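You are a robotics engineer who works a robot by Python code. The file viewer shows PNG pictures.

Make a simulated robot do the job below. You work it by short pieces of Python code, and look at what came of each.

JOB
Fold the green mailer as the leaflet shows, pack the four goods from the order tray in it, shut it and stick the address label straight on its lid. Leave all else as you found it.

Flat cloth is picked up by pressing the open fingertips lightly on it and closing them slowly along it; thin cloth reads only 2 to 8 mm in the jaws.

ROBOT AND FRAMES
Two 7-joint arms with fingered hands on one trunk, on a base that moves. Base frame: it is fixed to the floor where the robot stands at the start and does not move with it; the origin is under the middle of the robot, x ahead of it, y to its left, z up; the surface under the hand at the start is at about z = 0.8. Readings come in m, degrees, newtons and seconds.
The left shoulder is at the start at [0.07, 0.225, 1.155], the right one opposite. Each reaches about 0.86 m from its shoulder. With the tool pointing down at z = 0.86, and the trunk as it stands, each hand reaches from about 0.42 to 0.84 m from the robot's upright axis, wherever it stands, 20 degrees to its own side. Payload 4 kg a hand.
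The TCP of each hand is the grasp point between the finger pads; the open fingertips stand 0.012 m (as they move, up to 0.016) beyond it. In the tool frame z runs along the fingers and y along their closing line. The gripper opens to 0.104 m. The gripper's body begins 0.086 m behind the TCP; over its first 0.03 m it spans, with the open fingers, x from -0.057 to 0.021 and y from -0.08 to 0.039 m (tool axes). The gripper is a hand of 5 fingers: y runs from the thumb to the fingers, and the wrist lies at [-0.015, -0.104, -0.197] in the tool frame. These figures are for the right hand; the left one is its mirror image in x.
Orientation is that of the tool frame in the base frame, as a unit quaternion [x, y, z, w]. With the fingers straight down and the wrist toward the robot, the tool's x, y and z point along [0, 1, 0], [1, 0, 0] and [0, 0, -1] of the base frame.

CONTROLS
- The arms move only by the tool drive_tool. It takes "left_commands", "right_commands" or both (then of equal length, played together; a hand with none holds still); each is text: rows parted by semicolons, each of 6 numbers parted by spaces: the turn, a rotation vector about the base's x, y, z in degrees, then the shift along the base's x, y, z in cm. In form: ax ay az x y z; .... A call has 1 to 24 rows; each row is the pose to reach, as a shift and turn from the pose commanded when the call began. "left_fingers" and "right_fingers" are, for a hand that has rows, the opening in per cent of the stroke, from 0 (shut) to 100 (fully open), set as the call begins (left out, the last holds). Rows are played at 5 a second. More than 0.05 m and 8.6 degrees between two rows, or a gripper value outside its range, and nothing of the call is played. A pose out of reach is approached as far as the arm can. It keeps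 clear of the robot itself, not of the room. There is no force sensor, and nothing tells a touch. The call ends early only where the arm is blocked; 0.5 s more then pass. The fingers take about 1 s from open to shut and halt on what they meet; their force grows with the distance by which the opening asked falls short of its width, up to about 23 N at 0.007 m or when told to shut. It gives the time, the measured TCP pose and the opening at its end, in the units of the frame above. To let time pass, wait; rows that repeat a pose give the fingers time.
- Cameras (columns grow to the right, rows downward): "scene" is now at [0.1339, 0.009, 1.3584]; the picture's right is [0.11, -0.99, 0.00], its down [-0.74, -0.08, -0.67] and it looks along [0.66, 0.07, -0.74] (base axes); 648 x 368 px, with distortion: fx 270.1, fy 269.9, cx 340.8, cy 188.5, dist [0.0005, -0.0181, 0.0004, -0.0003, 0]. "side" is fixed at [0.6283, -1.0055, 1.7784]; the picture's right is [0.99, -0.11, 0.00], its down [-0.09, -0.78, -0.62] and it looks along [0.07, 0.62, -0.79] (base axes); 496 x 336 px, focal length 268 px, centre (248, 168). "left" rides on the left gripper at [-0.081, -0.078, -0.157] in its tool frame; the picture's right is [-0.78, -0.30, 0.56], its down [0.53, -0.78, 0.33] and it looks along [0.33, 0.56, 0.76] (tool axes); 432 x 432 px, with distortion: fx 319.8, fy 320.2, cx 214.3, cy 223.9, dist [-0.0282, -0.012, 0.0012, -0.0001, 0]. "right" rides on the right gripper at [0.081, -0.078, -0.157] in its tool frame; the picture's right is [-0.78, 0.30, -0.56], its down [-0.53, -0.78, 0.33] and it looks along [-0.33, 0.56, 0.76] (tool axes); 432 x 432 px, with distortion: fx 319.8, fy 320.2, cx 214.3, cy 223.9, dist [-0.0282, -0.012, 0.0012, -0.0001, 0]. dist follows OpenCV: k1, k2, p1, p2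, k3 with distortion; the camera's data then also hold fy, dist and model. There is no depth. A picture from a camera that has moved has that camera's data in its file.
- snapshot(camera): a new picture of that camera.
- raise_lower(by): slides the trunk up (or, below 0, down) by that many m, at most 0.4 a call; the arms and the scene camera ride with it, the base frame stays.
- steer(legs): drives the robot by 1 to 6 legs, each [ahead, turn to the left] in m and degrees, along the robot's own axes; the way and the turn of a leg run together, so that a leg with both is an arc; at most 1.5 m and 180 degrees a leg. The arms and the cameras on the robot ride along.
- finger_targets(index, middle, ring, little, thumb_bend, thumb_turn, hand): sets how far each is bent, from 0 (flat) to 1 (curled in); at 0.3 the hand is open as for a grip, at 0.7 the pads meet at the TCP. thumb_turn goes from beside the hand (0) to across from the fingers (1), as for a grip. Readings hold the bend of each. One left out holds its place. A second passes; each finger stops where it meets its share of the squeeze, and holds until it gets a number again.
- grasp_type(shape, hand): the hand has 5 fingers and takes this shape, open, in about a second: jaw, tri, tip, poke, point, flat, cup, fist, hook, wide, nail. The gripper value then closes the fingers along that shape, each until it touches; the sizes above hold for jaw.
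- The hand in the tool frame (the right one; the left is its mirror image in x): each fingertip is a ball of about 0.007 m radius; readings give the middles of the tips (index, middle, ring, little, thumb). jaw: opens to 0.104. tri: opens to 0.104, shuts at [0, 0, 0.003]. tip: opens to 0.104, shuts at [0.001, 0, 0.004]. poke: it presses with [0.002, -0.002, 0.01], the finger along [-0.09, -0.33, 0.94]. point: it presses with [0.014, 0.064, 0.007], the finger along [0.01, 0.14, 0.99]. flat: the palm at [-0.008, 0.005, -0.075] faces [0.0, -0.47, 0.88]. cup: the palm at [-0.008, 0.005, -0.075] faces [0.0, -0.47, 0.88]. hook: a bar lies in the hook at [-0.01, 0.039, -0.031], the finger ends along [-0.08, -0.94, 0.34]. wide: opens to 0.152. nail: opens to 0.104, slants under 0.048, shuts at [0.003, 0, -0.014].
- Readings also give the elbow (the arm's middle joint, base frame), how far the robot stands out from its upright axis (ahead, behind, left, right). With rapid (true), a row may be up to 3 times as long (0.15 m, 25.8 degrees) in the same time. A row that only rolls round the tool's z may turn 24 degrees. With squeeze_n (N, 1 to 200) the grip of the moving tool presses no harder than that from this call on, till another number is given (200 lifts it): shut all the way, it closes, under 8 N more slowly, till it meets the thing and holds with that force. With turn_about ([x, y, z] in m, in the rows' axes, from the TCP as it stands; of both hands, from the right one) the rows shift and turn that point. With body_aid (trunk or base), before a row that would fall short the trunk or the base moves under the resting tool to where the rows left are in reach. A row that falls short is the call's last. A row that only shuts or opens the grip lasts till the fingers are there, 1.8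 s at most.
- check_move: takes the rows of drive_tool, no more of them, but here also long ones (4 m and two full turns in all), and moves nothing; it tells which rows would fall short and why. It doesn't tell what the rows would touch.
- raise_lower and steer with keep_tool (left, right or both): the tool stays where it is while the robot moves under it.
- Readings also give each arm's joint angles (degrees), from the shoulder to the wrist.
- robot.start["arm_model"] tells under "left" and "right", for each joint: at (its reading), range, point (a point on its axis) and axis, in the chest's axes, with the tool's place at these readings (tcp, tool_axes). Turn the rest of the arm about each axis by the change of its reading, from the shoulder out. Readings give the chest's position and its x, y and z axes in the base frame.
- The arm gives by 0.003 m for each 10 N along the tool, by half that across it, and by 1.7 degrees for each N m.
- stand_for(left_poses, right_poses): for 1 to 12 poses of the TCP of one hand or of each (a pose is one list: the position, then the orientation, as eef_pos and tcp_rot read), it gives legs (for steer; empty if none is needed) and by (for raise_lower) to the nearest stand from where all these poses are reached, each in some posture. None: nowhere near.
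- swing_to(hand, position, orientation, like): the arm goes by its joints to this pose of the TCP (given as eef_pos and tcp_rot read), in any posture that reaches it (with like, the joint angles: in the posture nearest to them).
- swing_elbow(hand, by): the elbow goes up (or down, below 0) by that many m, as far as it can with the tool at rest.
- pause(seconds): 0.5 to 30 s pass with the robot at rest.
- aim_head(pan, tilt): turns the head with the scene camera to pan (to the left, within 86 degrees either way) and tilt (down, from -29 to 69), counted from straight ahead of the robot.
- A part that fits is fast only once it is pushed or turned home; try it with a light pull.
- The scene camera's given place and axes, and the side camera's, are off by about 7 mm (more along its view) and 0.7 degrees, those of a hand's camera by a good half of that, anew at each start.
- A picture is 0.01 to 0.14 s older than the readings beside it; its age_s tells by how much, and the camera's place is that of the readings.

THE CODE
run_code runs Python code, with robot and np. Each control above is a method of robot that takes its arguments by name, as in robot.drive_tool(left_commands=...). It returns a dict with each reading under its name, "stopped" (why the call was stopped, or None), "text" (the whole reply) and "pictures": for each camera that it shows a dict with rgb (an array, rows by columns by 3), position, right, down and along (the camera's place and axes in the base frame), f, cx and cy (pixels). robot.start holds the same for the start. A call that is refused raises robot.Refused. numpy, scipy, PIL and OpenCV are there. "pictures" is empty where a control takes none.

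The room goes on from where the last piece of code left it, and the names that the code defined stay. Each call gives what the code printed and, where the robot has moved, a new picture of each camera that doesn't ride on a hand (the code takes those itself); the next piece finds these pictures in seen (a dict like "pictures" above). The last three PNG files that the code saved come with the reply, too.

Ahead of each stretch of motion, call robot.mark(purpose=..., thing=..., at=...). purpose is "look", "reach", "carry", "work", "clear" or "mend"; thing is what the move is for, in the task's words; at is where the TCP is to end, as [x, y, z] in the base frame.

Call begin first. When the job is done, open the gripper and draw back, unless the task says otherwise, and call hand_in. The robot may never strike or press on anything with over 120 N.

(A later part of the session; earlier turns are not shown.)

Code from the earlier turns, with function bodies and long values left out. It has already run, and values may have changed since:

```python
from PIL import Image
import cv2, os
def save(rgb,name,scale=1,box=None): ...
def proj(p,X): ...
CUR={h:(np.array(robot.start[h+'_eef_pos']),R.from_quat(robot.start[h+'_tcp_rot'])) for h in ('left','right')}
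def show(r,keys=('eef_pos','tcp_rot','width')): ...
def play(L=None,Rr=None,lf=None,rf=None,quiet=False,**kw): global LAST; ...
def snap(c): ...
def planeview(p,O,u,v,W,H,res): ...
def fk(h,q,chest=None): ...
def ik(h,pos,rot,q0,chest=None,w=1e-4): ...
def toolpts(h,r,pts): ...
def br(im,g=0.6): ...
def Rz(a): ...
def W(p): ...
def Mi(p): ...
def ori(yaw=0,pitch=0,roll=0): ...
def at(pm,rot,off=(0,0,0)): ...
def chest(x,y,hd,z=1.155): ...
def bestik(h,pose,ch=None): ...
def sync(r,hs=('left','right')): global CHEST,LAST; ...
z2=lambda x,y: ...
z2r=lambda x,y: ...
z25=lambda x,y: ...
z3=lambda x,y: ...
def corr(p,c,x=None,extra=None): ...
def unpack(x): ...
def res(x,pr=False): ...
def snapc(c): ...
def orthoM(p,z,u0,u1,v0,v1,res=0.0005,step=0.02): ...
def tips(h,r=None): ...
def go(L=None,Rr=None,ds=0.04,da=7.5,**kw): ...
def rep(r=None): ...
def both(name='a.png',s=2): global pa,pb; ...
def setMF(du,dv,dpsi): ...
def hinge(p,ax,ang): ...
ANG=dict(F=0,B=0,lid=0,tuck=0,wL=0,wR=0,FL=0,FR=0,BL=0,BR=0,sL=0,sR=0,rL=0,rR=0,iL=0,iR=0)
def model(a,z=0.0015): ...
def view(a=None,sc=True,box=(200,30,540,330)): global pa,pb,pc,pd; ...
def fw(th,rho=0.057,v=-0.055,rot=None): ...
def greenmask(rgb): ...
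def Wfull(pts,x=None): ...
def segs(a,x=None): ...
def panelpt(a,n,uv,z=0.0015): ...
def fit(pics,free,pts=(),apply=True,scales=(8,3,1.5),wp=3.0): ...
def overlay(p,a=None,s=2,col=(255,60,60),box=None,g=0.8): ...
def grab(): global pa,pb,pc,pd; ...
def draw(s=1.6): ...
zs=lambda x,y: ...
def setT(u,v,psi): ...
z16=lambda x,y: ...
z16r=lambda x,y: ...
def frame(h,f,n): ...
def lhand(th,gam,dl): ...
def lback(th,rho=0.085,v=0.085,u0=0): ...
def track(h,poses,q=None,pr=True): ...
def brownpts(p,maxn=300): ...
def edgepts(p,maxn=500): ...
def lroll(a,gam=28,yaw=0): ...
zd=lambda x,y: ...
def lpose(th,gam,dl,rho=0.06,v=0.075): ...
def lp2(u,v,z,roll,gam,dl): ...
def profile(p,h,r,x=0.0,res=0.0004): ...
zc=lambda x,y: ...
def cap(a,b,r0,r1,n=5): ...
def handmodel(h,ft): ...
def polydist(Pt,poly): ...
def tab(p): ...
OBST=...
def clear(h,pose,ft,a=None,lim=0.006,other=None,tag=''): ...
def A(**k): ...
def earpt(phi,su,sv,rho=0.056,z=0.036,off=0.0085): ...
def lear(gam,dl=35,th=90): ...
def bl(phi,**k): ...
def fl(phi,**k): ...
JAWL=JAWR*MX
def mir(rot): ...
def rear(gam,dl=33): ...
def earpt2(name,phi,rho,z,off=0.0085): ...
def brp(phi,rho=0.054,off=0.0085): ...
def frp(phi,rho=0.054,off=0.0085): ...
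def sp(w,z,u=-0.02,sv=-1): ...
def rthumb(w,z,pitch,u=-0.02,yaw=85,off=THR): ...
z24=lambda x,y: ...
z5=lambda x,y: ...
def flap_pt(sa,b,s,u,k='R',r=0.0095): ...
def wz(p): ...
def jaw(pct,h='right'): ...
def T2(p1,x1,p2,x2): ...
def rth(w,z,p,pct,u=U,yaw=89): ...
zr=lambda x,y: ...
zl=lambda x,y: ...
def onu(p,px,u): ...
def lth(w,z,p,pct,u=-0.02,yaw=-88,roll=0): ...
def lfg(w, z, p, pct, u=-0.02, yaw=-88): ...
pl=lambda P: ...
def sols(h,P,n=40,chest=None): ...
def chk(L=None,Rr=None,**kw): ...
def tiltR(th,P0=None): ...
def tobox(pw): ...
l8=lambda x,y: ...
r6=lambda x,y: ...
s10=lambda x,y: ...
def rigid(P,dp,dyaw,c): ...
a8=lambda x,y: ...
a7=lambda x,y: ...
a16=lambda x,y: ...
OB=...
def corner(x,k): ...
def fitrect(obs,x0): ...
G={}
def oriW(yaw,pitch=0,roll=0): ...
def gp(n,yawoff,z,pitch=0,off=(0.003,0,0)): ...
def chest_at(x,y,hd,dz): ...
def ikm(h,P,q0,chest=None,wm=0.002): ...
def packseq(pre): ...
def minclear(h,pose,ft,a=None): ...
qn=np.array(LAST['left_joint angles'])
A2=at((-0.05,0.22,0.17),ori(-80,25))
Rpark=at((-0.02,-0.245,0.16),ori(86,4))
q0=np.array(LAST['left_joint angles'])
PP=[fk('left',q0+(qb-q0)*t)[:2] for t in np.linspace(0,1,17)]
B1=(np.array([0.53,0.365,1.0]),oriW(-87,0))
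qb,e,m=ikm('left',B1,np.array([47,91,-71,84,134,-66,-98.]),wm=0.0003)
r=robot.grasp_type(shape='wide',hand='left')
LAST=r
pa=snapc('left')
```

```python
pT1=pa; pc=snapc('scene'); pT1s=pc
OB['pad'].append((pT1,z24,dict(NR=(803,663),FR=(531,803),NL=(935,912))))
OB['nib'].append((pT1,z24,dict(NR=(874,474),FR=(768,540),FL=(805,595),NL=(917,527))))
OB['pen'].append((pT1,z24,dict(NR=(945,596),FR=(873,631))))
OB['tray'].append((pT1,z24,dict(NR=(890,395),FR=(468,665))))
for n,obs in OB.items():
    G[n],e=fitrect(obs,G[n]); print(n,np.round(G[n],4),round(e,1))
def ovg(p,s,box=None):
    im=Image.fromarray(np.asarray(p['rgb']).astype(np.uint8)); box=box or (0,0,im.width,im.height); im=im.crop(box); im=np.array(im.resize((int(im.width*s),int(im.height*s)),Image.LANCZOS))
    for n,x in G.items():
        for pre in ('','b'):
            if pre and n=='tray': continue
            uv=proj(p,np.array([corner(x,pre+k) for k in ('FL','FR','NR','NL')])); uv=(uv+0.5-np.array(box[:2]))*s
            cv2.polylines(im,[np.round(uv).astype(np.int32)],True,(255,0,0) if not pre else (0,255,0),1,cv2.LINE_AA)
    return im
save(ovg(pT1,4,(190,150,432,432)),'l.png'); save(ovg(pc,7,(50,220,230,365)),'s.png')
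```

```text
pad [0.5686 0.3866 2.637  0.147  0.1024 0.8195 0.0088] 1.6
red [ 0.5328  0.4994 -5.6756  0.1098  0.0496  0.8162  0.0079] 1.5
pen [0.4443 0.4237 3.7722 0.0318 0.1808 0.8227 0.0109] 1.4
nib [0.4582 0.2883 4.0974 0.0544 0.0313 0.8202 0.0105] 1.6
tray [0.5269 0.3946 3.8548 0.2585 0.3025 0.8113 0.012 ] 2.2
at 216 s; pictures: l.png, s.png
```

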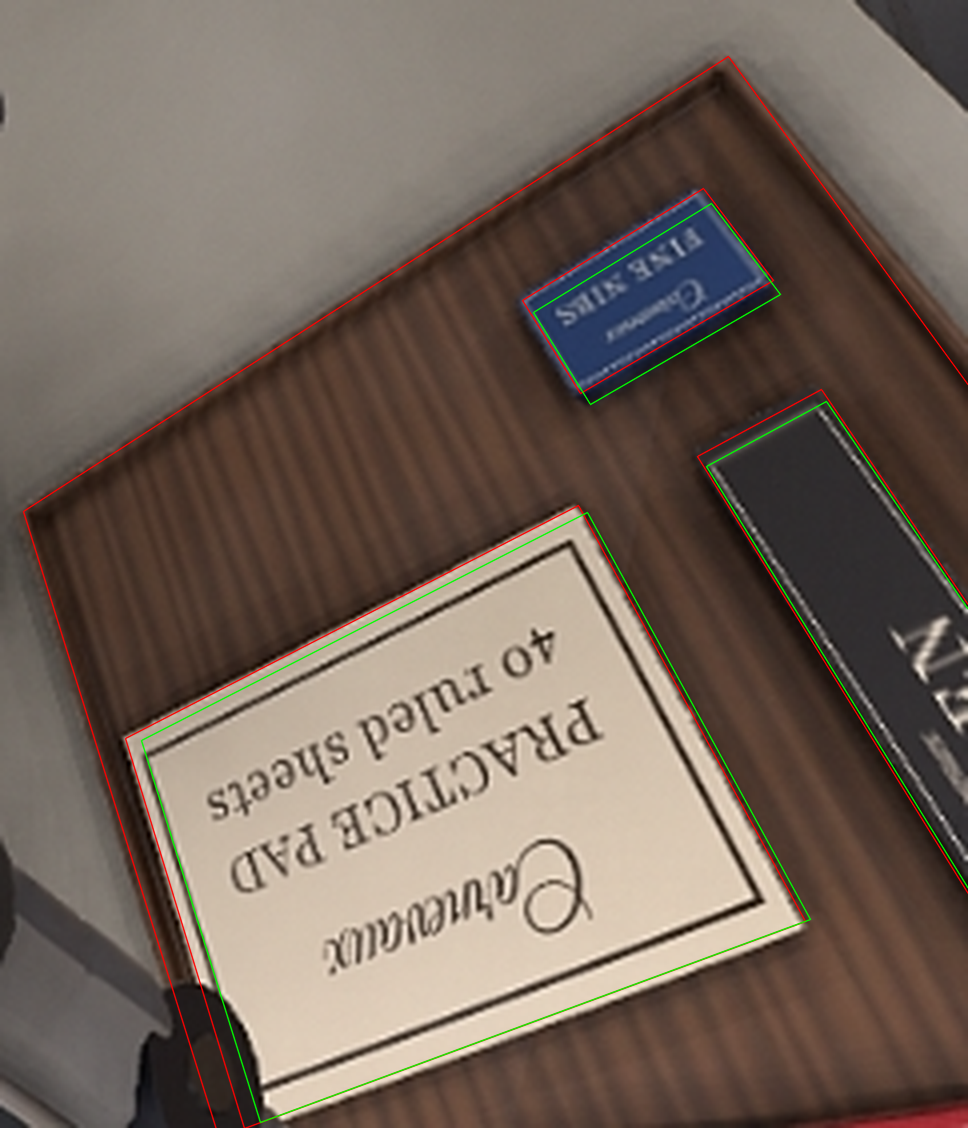

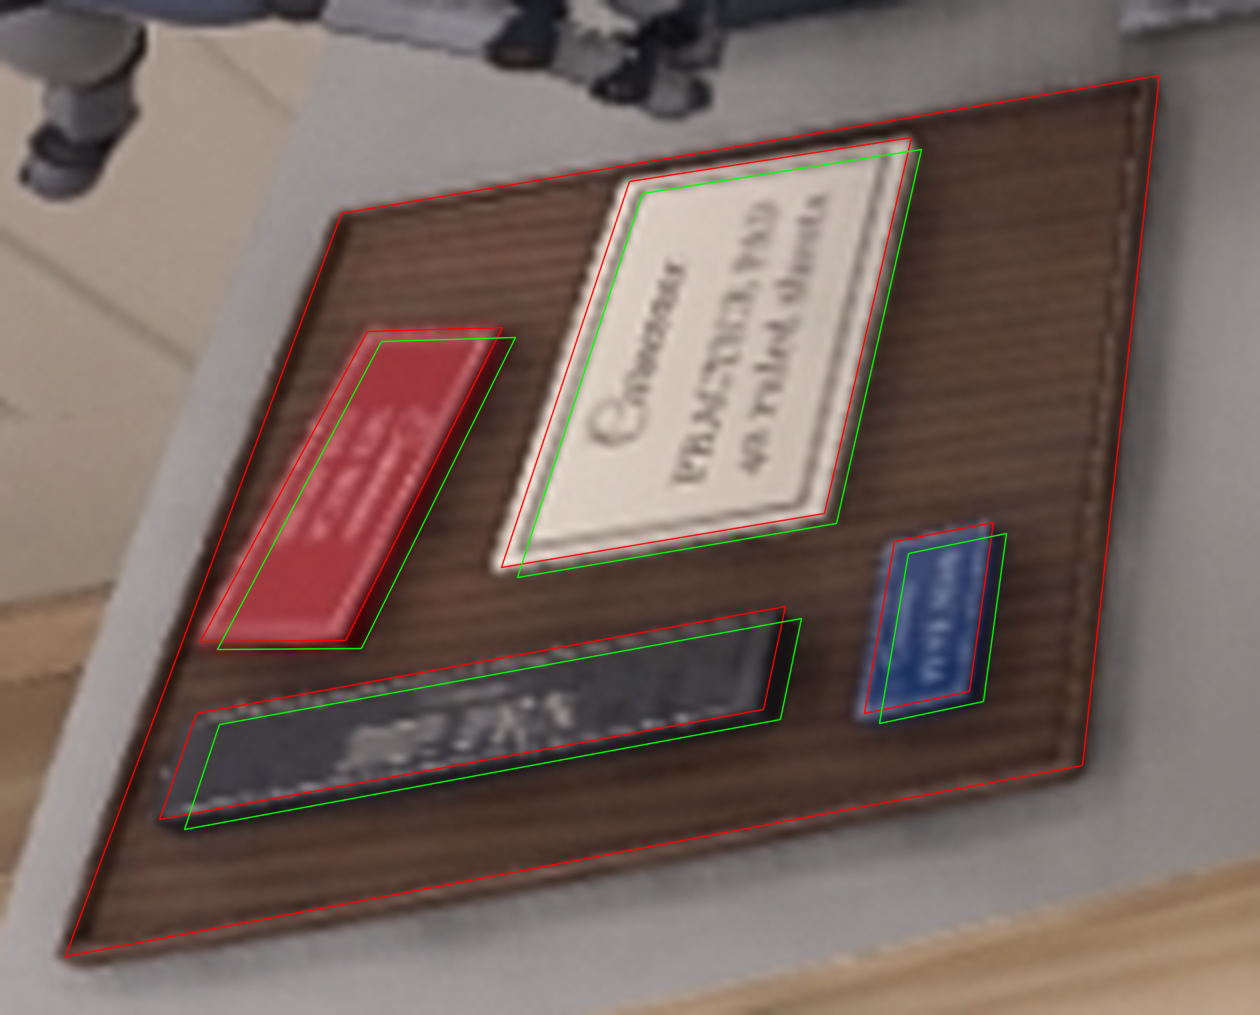

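```python
G['pad'][:2]=[0.569,0.3878]; G['pad'][3:5]=[0.148,0.105]
go([gp('pad',-90,0.90),gp('pad',-90,0.845)],lf=79,ds=0.04)
pa=snapc('left'); pc=snapc('scene'); print(np.round(W(tips('left')),4),LAST['left_fingertips']); save(ovg(pa,2.4),'l.png'); save(ovg(pc,7,(50,200,230,365)),'s.png')
```

```text
t 217.3 stopped None
  left [0.5661 0.3866 0.8455] err mm [ 0.1 -1.1  0.5] deg [0.  0.  0.2] w 0.1206 q [42.4, 84.5, -75.5, 77.7, 137.1, -59.3, -105.4]
  right [ 0.5189 -0.4052  0.9616] err mm [-0.3  0.   0.5] deg [ 0.  -0.3  0. ] w 0.1013 q [54.1, 51.3, -49.5, 79.1, 106.4, -85.6, -75.8]
[[0.5633 0.3215 0.8464]
 [0.5803 0.3211 0.8467]
 [0.5962 0.3202 0.8488]
 [0.6112 0.327  0.8676]
 [0.5634 0.4525 0.8471]] [[-0.0061, 0.0649, -0.0009], [0.0109, 0.0661, -0.0012], [0.0267, 0.0678, -0.0033], [0.0421, 0.0618, -0.0221], [0.0006, -0.066, -0.0016]]
at 217 s; pictures: scene, side, l.png, s.png
```

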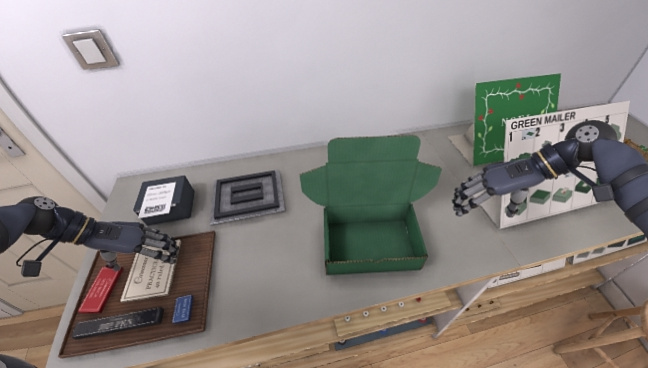

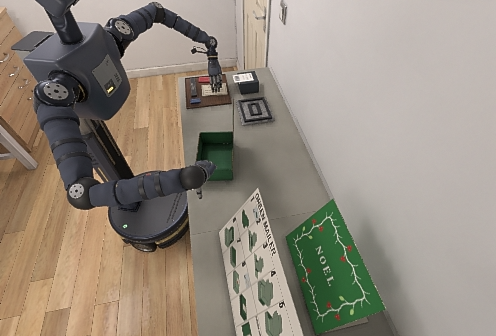

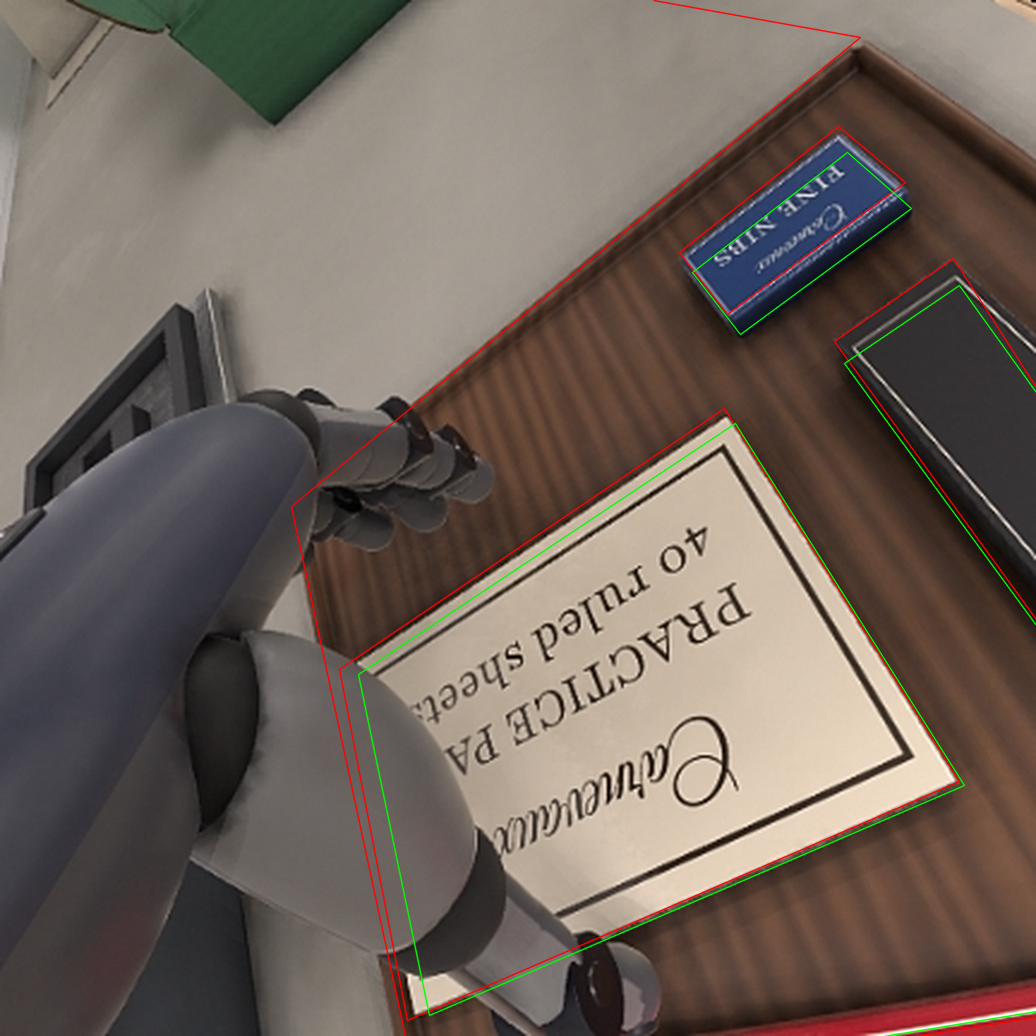

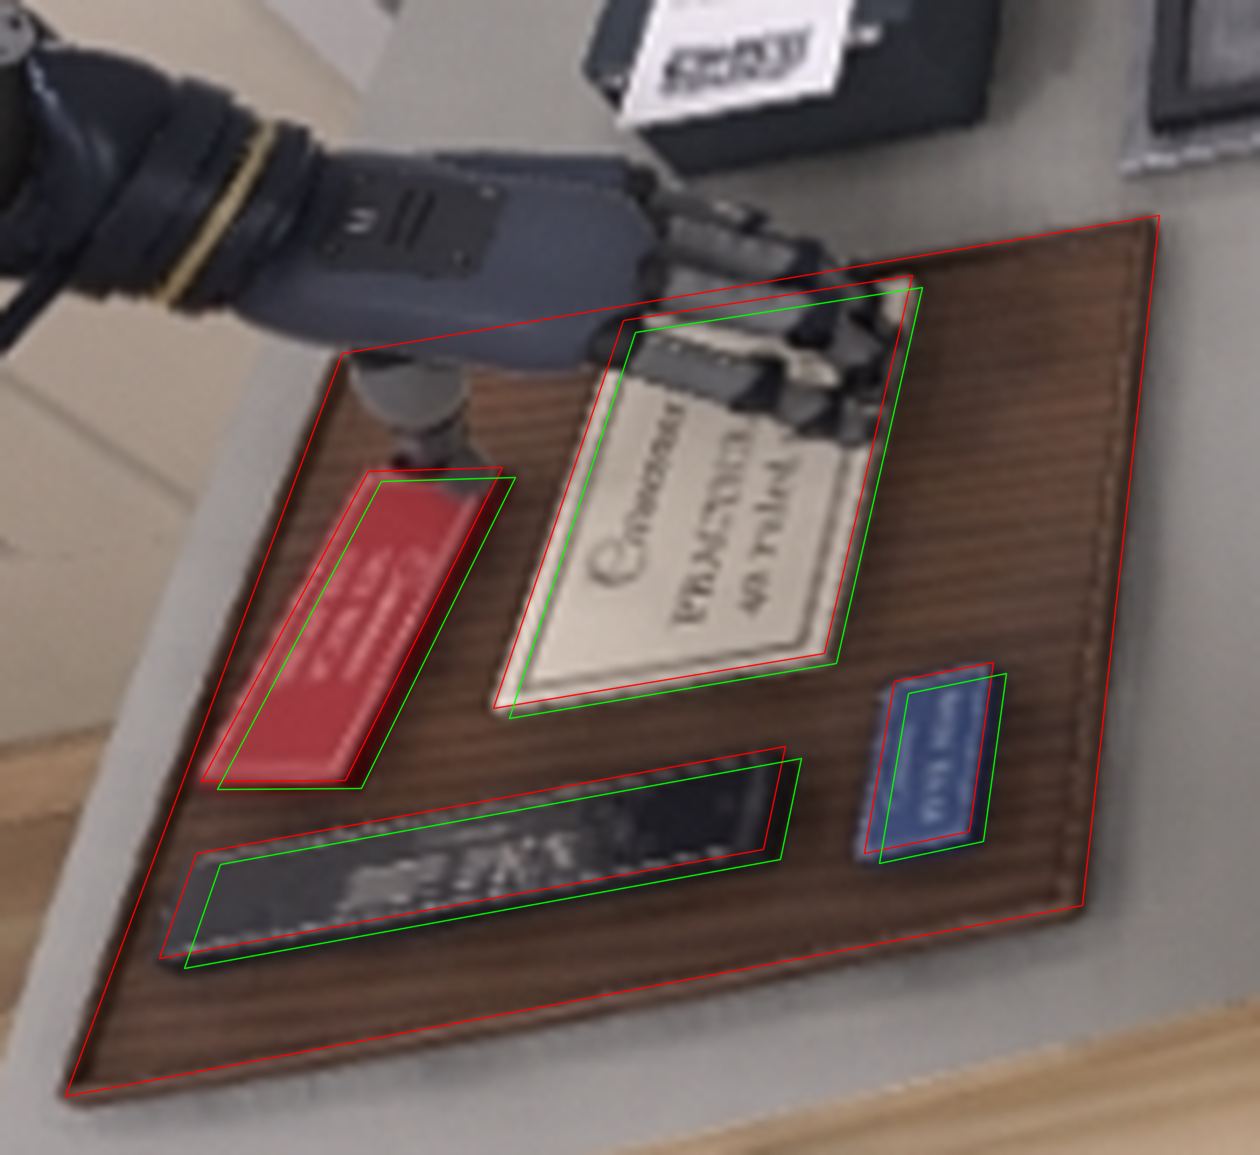

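```python
import inspect
grab()
save(np.hstack([ovg(pa,2),np.array(Image.fromarray(np.asarray(pa['rgb']).astype(np.uint8)).resize((864,864),Image.LANCZOS))]),'a.png')
save(ovg(pc,2.5),'b.png')
save(np.array(Image.fromarray(np.asarray(pd['rgb']).astype(np.uint8)).resize((1488,1008),Image.LANCZOS)),'c.png')
print(LAST['text'])
```

```text
clock: 217.3
left_eef_pos: [0.5661, 0.3866, 0.8455]
left_tcp_rot: [1.0, 0.025, 0.0, 0.0]
left_width: 0.1206
left_shape: wide
left_bend: [0.27, 0.26, 0.25, 0.24, 0.05, 0.98]
left_fingertips: [[-0.0061, 0.0649, -0.0009], [0.0109, 0.0661, -0.0012], [0.0267, 0.0678, -0.0033], [0.0421, 0.0618, -0.0221], [0.0006, -0.066, -0.0016]]
left_joint angles: [42.4, 84.5, -75.5, 77.7, 137.1, -59.3, -105.4]
left_elbow: [0.3157, 0.5004, 1.2112]
right_eef_pos: [0.5189, -0.4052, 0.9616]
right_tcp_rot: [0.08, 0.996, 0.035, 0.005]
right_width: 0.1013
right_shape: jaw
right_bend: [0.31, 0.3, 0.3, 0.3, 0.3, 0.97]
right_fingertips: [[0.0056, 0.0575, 0.0031], [-0.0117, 0.0598, 0.0038], [-0.0283, 0.0591, 0.0004], [-0.0428, 0.0571, -0.0192], [-0.0001, -0.0584, 0.0024]]
right_joint angles: [54.1, 51.3, -49.5, 79.1, 106.4, -85.6, -75.8]
right_elbow: [0.2065, -0.5324, 1.1294]
left joints allow a turn about the tool's z of: [110.0, -50.0]
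trunk travel left (down, up): [-0.739, 0.201]
robot x, y, heading: [0.0745, -0.0117, -14.2]
stands out: [0.602, 0.27, 0.673, 0.549]
chest position: [0.0742, -0.0093, 1.2436]
chest axes: [[0.9693, -0.2457, 0.0], [0.2457, 0.9693, 0.0001], [0.0, -0.0001, 1.0]]
head pan, tilt: [6.0, 48.1]
at 217 s; pictures: a.png, b.png, c.png
```

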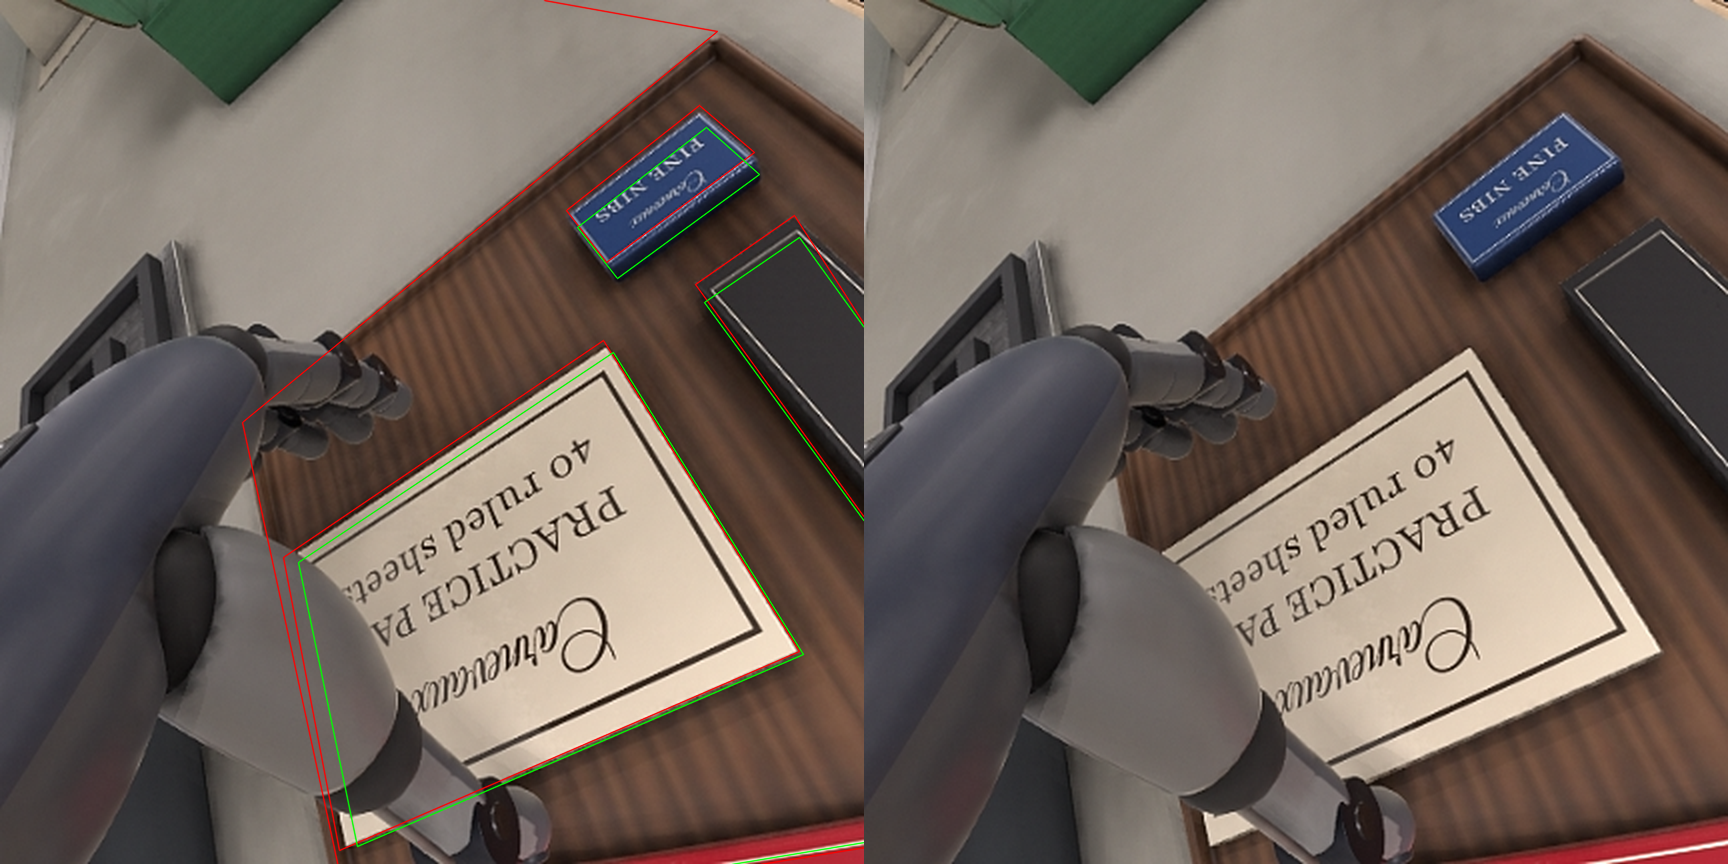

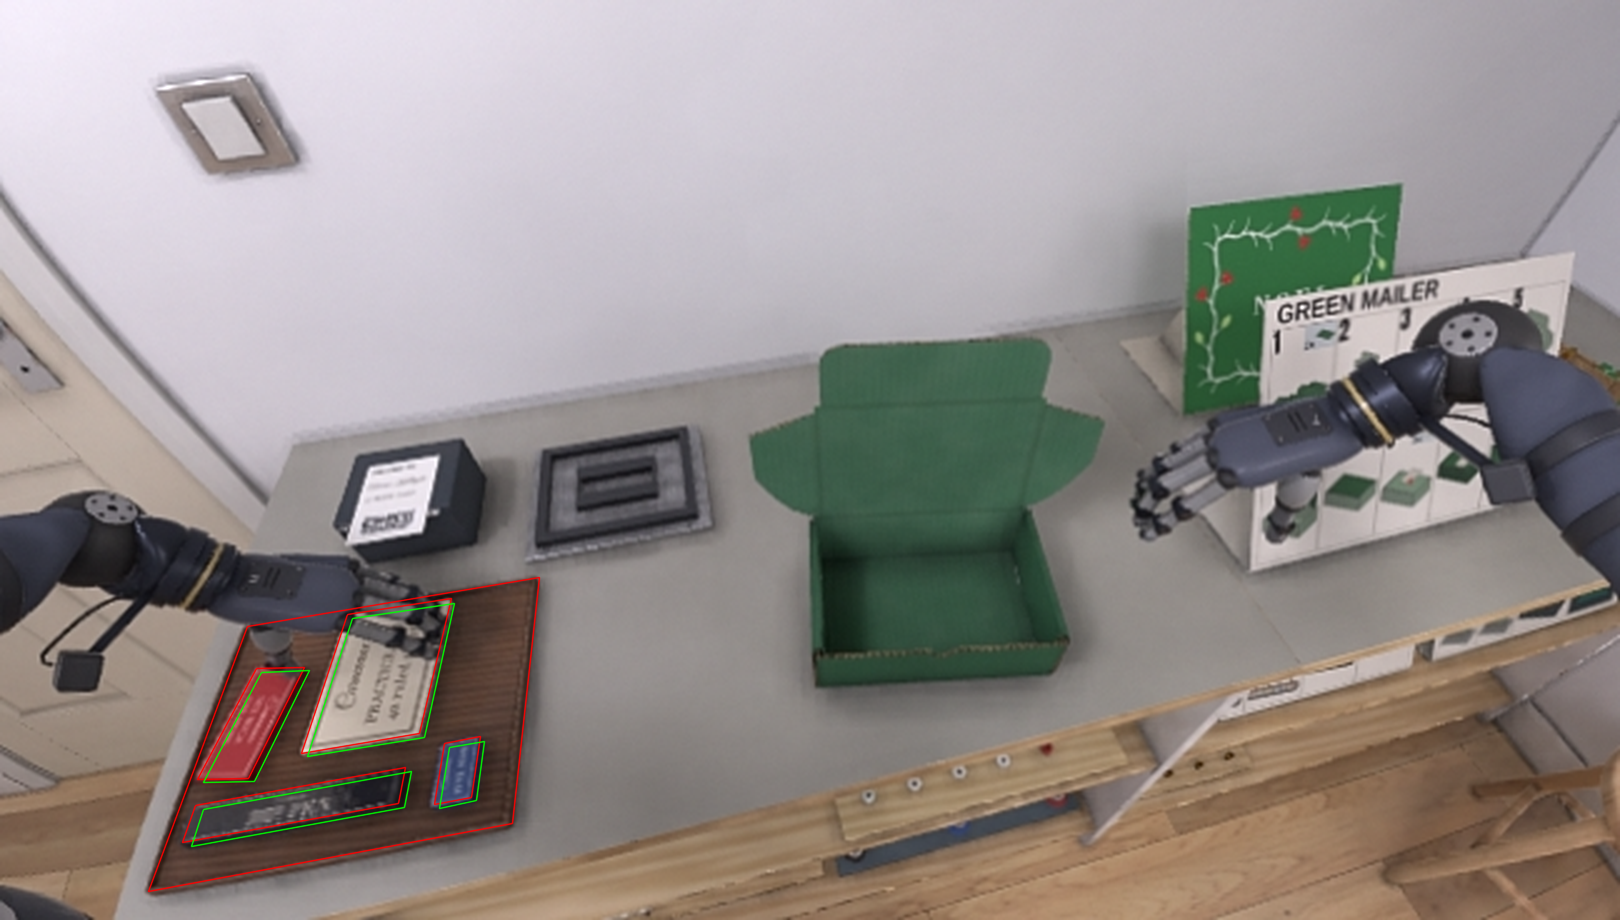

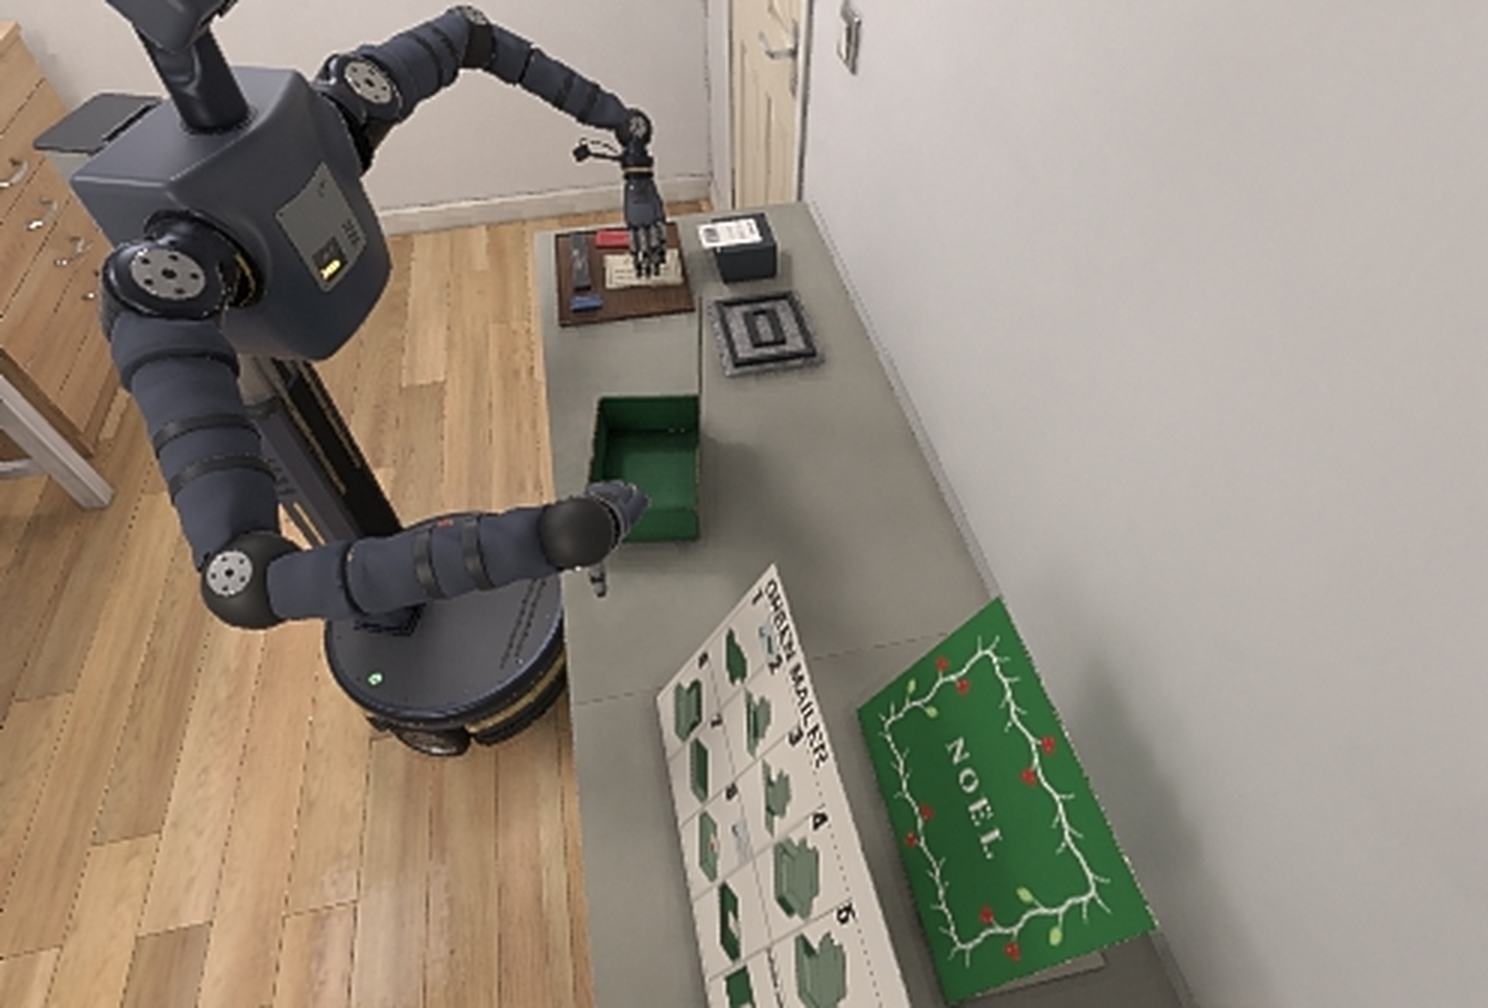

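```python
G['pad'][1]=0.3885
P=gp('pad',-90,0.8145)
robot.mark(purpose='reach',thing='practice pad',at=P[0].tolist())
r=go([gp('pad',-90,0.825),P],ds=0.02)
print(P[0]); grab()
save(np.hstack([ovg(pa,2),np.array(Image.fromarray(np.asarray(pa['rgb']).astype(np.uint8)).resize((864,864),Image.LANCZOS))]),'a.png')
print(toolpts('left',r,r['left_fingertips']).round(4))
```

```text
t 218.3 stopped None
  left [0.5665 0.3884 0.8135] err mm [ 0.5  0.  -1. ] deg [0.  0.  0.1] w 0.1202 q [39.7, 81.2, -76.0, 73.4, 138.7, -57.9, -109.1]
  right [ 0.5193 -0.405   0.9616] err mm [0.1 0.2 0.5] deg [-0.1 -0.1  0. ] w 0.1013 q [54.1, 51.3, -49.5, 79.1, 106.4, -85.6, -75.8]
[0.566  0.3884 0.8145]
[[0.5639 0.3225 0.8155]
 [0.5811 0.3207 0.8144]
 [0.5964 0.322  0.8168]
 [0.6115 0.3287 0.8356]
 [0.5631 0.4554 0.8164]]
at 218 s; pictures: scene, side, a.png
```

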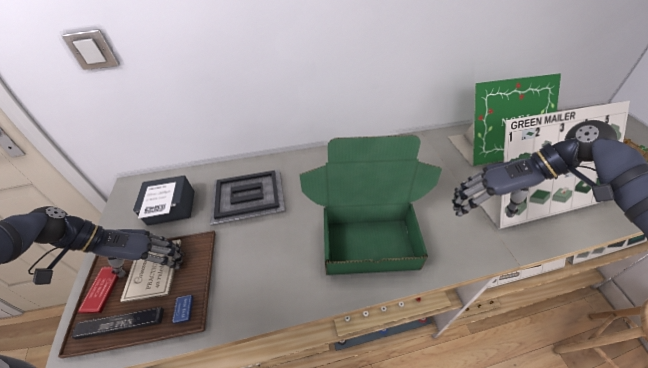

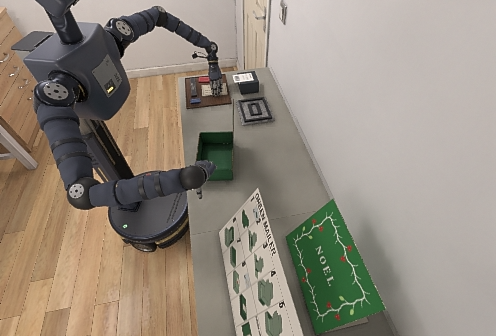

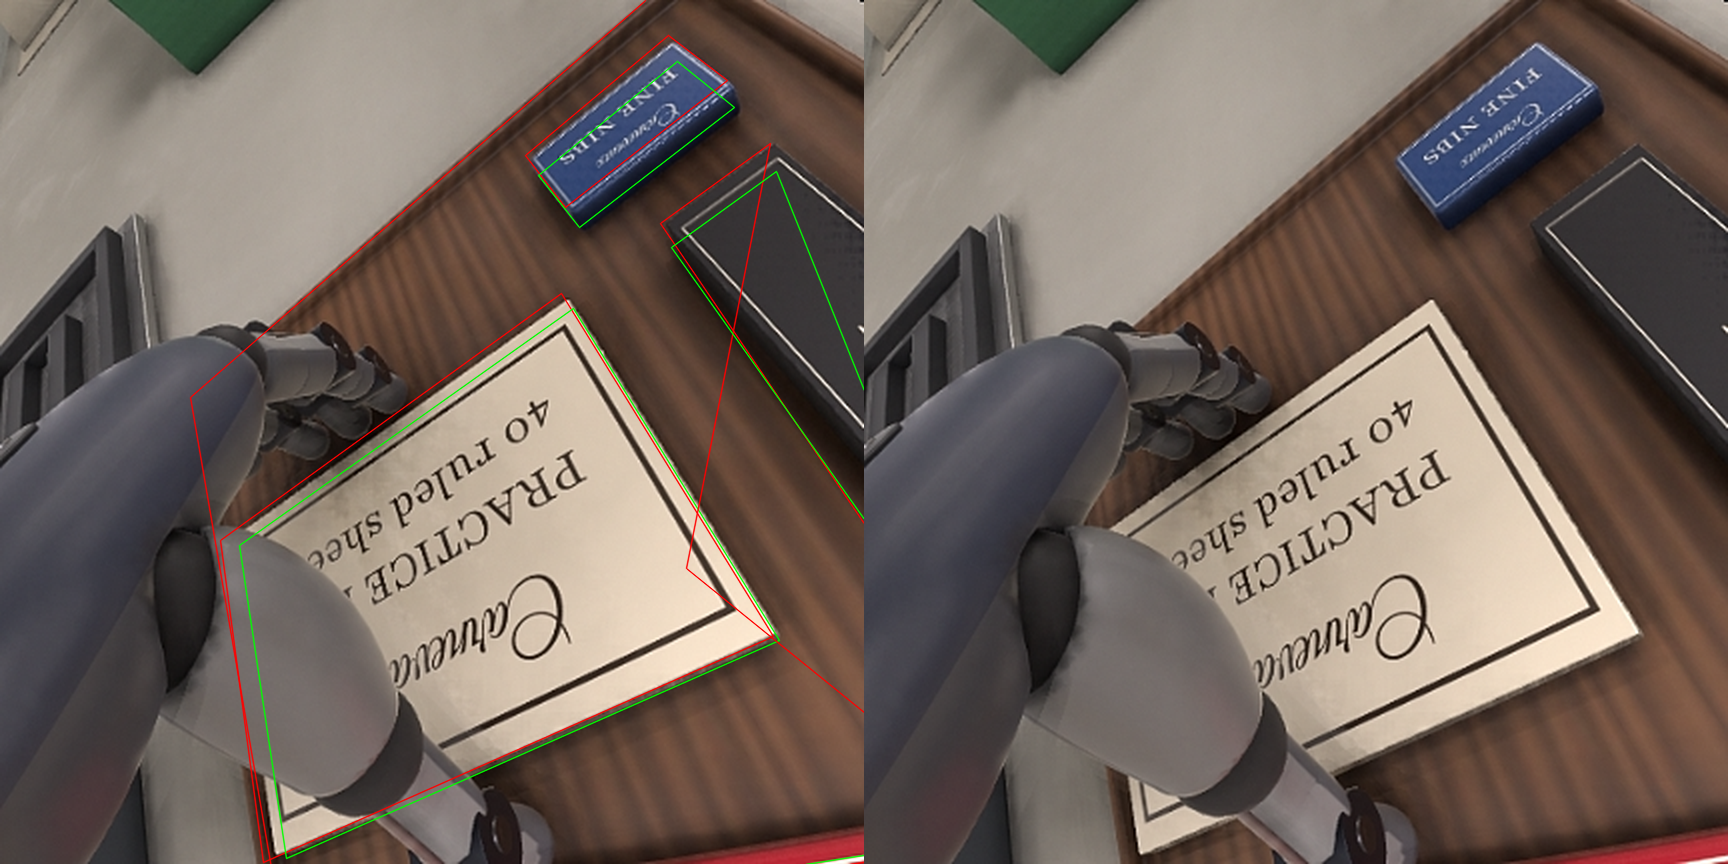

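```python
robot.mark(purpose='reach',thing='practice pad',at=P[0].tolist())
r=play([P],lf=55,squeeze_n=12)
print(r['left_width'],r['left_bend']); print(toolpts('left',r,r['left_fingertips']).round(4)); print(np.round(r['left_fingertips'],4))
grab()
save(np.hstack([ovg(pa,2),np.array(Image.fromarray(np.asarray(pa['rgb']).astype(np.uint8)).resize((864,864),Image.LANCZOS))]),'a.png')
```

```text
t 219.6 stopped None
  left [0.5659 0.3873 0.818 ] err mm [-0.1 -1.1  3.5] deg [-0.2 -0.2 -0. ] w 0.0996 q [39.9, 81.4, -75.9, 73.6, 138.9, -58.1, -109.2]
  right [ 0.5186 -0.4053  0.962 ] err mm [-0.6 -0.1  0.9] deg [-0.1 -0.1  0. ] w 0.1013 q [54.1, 51.3, -49.5, 79.1, 106.4, -85.6, -75.8]
0.0996 [0.32, 0.31, 0.32, 0.36, 0.3, 0.97]
[[0.5622 0.3289 0.8151]
 [0.5806 0.3293 0.815 ]
 [0.5956 0.3313 0.8183]
 [0.6112 0.3376 0.8344]
 [0.5628 0.444  0.8151]]
[[-0.0064  0.0582  0.0031]
 [ 0.012   0.0586  0.0033]
 [ 0.0271  0.0573  0.    ]
 [ 0.043   0.0518 -0.016 ]
 [-0.0005 -0.0568  0.0027]]
at 220 s; pictures: scene, side, a.png
```

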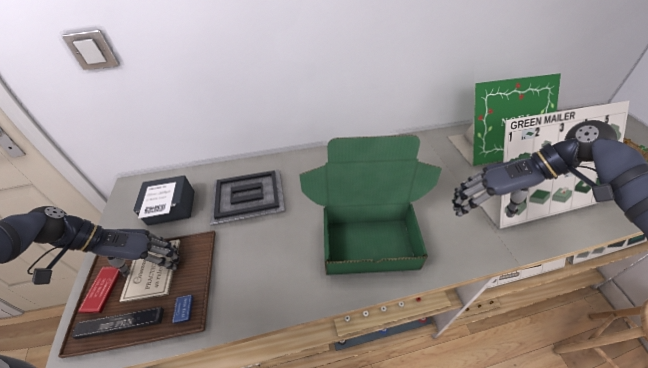

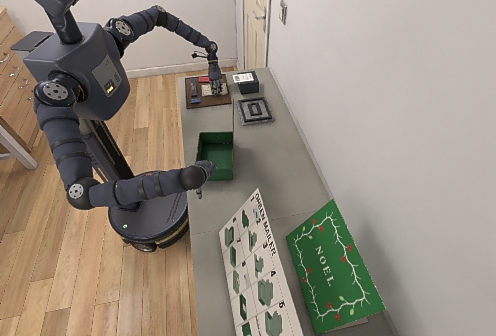

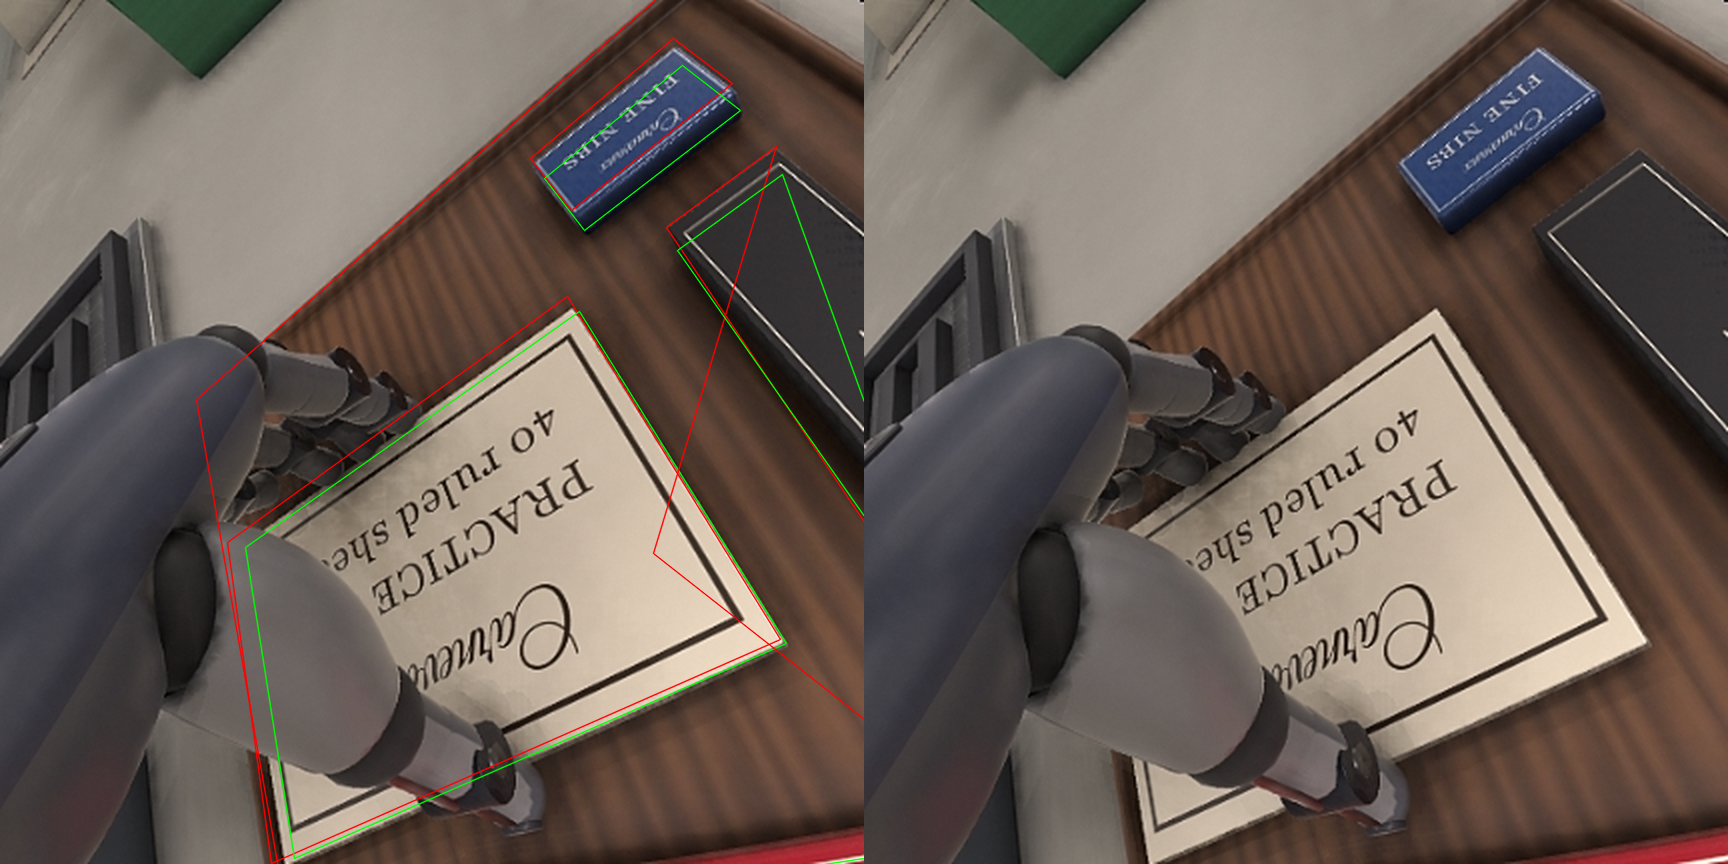

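```python
robot.mark(purpose='carry',thing='practice pad',at=at((-0.003,0,0.014),ori(0,0))[0].tolist())
r=play([gp('pad',-90,z) for z in (0.821,0.83,0.845,0.865)])
print(r['left_width'],r['left_bend']); print(np.round(r['left_fingertips'],4))
grab()
save(np.hstack([np.array(Image.fromarray(np.asarray(pa['rgb']).astype(np.uint8)).resize((864,864),Image.LANCZOS)),np.array(Image.fromarray(np.asarray(pc['rgb']).astype(np.uint8)).crop((40,180,256,368)).resize((993,864),Image.LANCZOS))]),'a.png')
```

```text
t 220.9 stopped None
  left [0.5647 0.3876 0.8667] err mm [-1.3 -0.8  1.7] deg [ 0.  0. -0.] w 0.0998 q [42.4, 86.8, -73.2, 80.2, 136.1, -60.7, -103.2]
  right [ 0.5188 -0.4052  0.9622] err mm [-0.4  0.   1.1] deg [-0.1 -0.2  0. ] w 0.1013 q [54.2, 51.3, -49.5, 79.1, 106.4, -85.7, -75.8]
0.0998 [0.32, 0.31, 0.34, 0.36, 0.34, 0.98]
[[-0.0057  0.0581  0.0019]
 [ 0.012   0.0586  0.0033]
 [ 0.0274  0.0554  0.0005]
 [ 0.043   0.0518 -0.016 ]
 [ 0.0013 -0.0566  0.0018]]
at 221 s; pictures: scene, side, a.png
```

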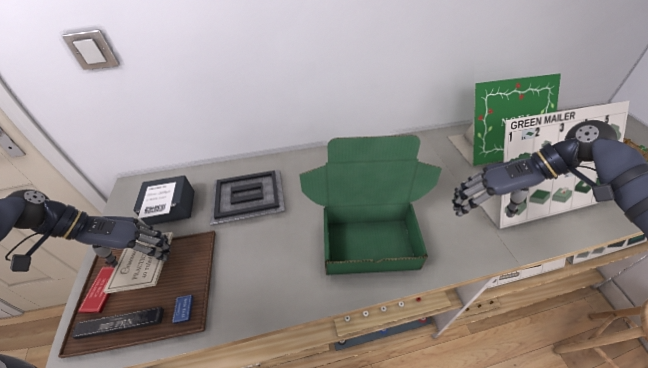

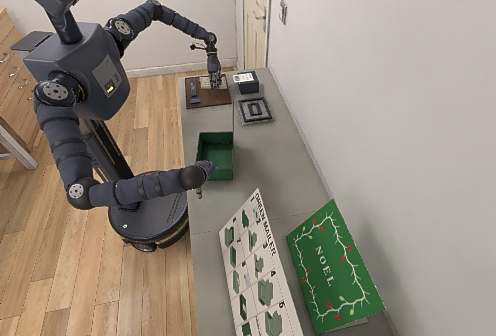

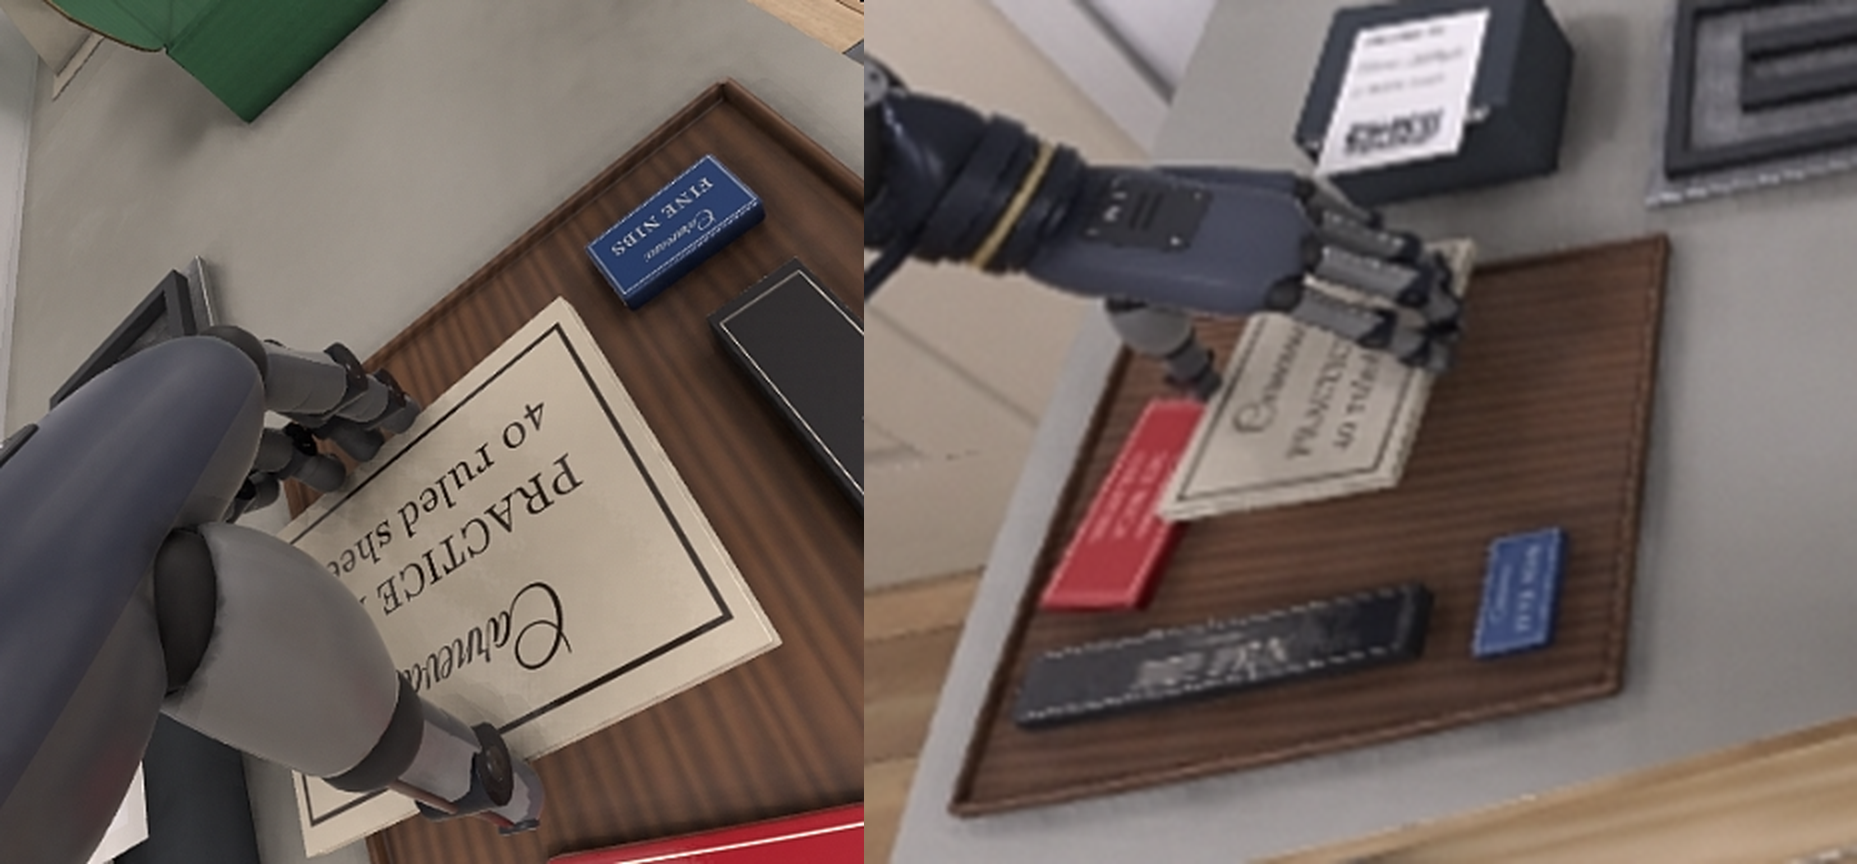

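```python
im=Image.fromarray(np.asarray(pa['rgb']).astype(np.uint8))
def crop(im,box,s): return np.array(im.crop(box).resize((int((box[2]-box[0])*s),int((box[3]-box[1])*s)),Image.LANCZOS))
save(np.hstack([crop(im,(240,130,320,210),7),crop(im,(340,280,420,360),7),crop(im,(130,352,210,432),7)]),'a.png')
save(np.hstack([crop(im,(110,170,230,290),6),crop(im,(190,312,310,432),6)]),'b.png')
```

```text
at 221 s; pictures: a.png, b.png
```

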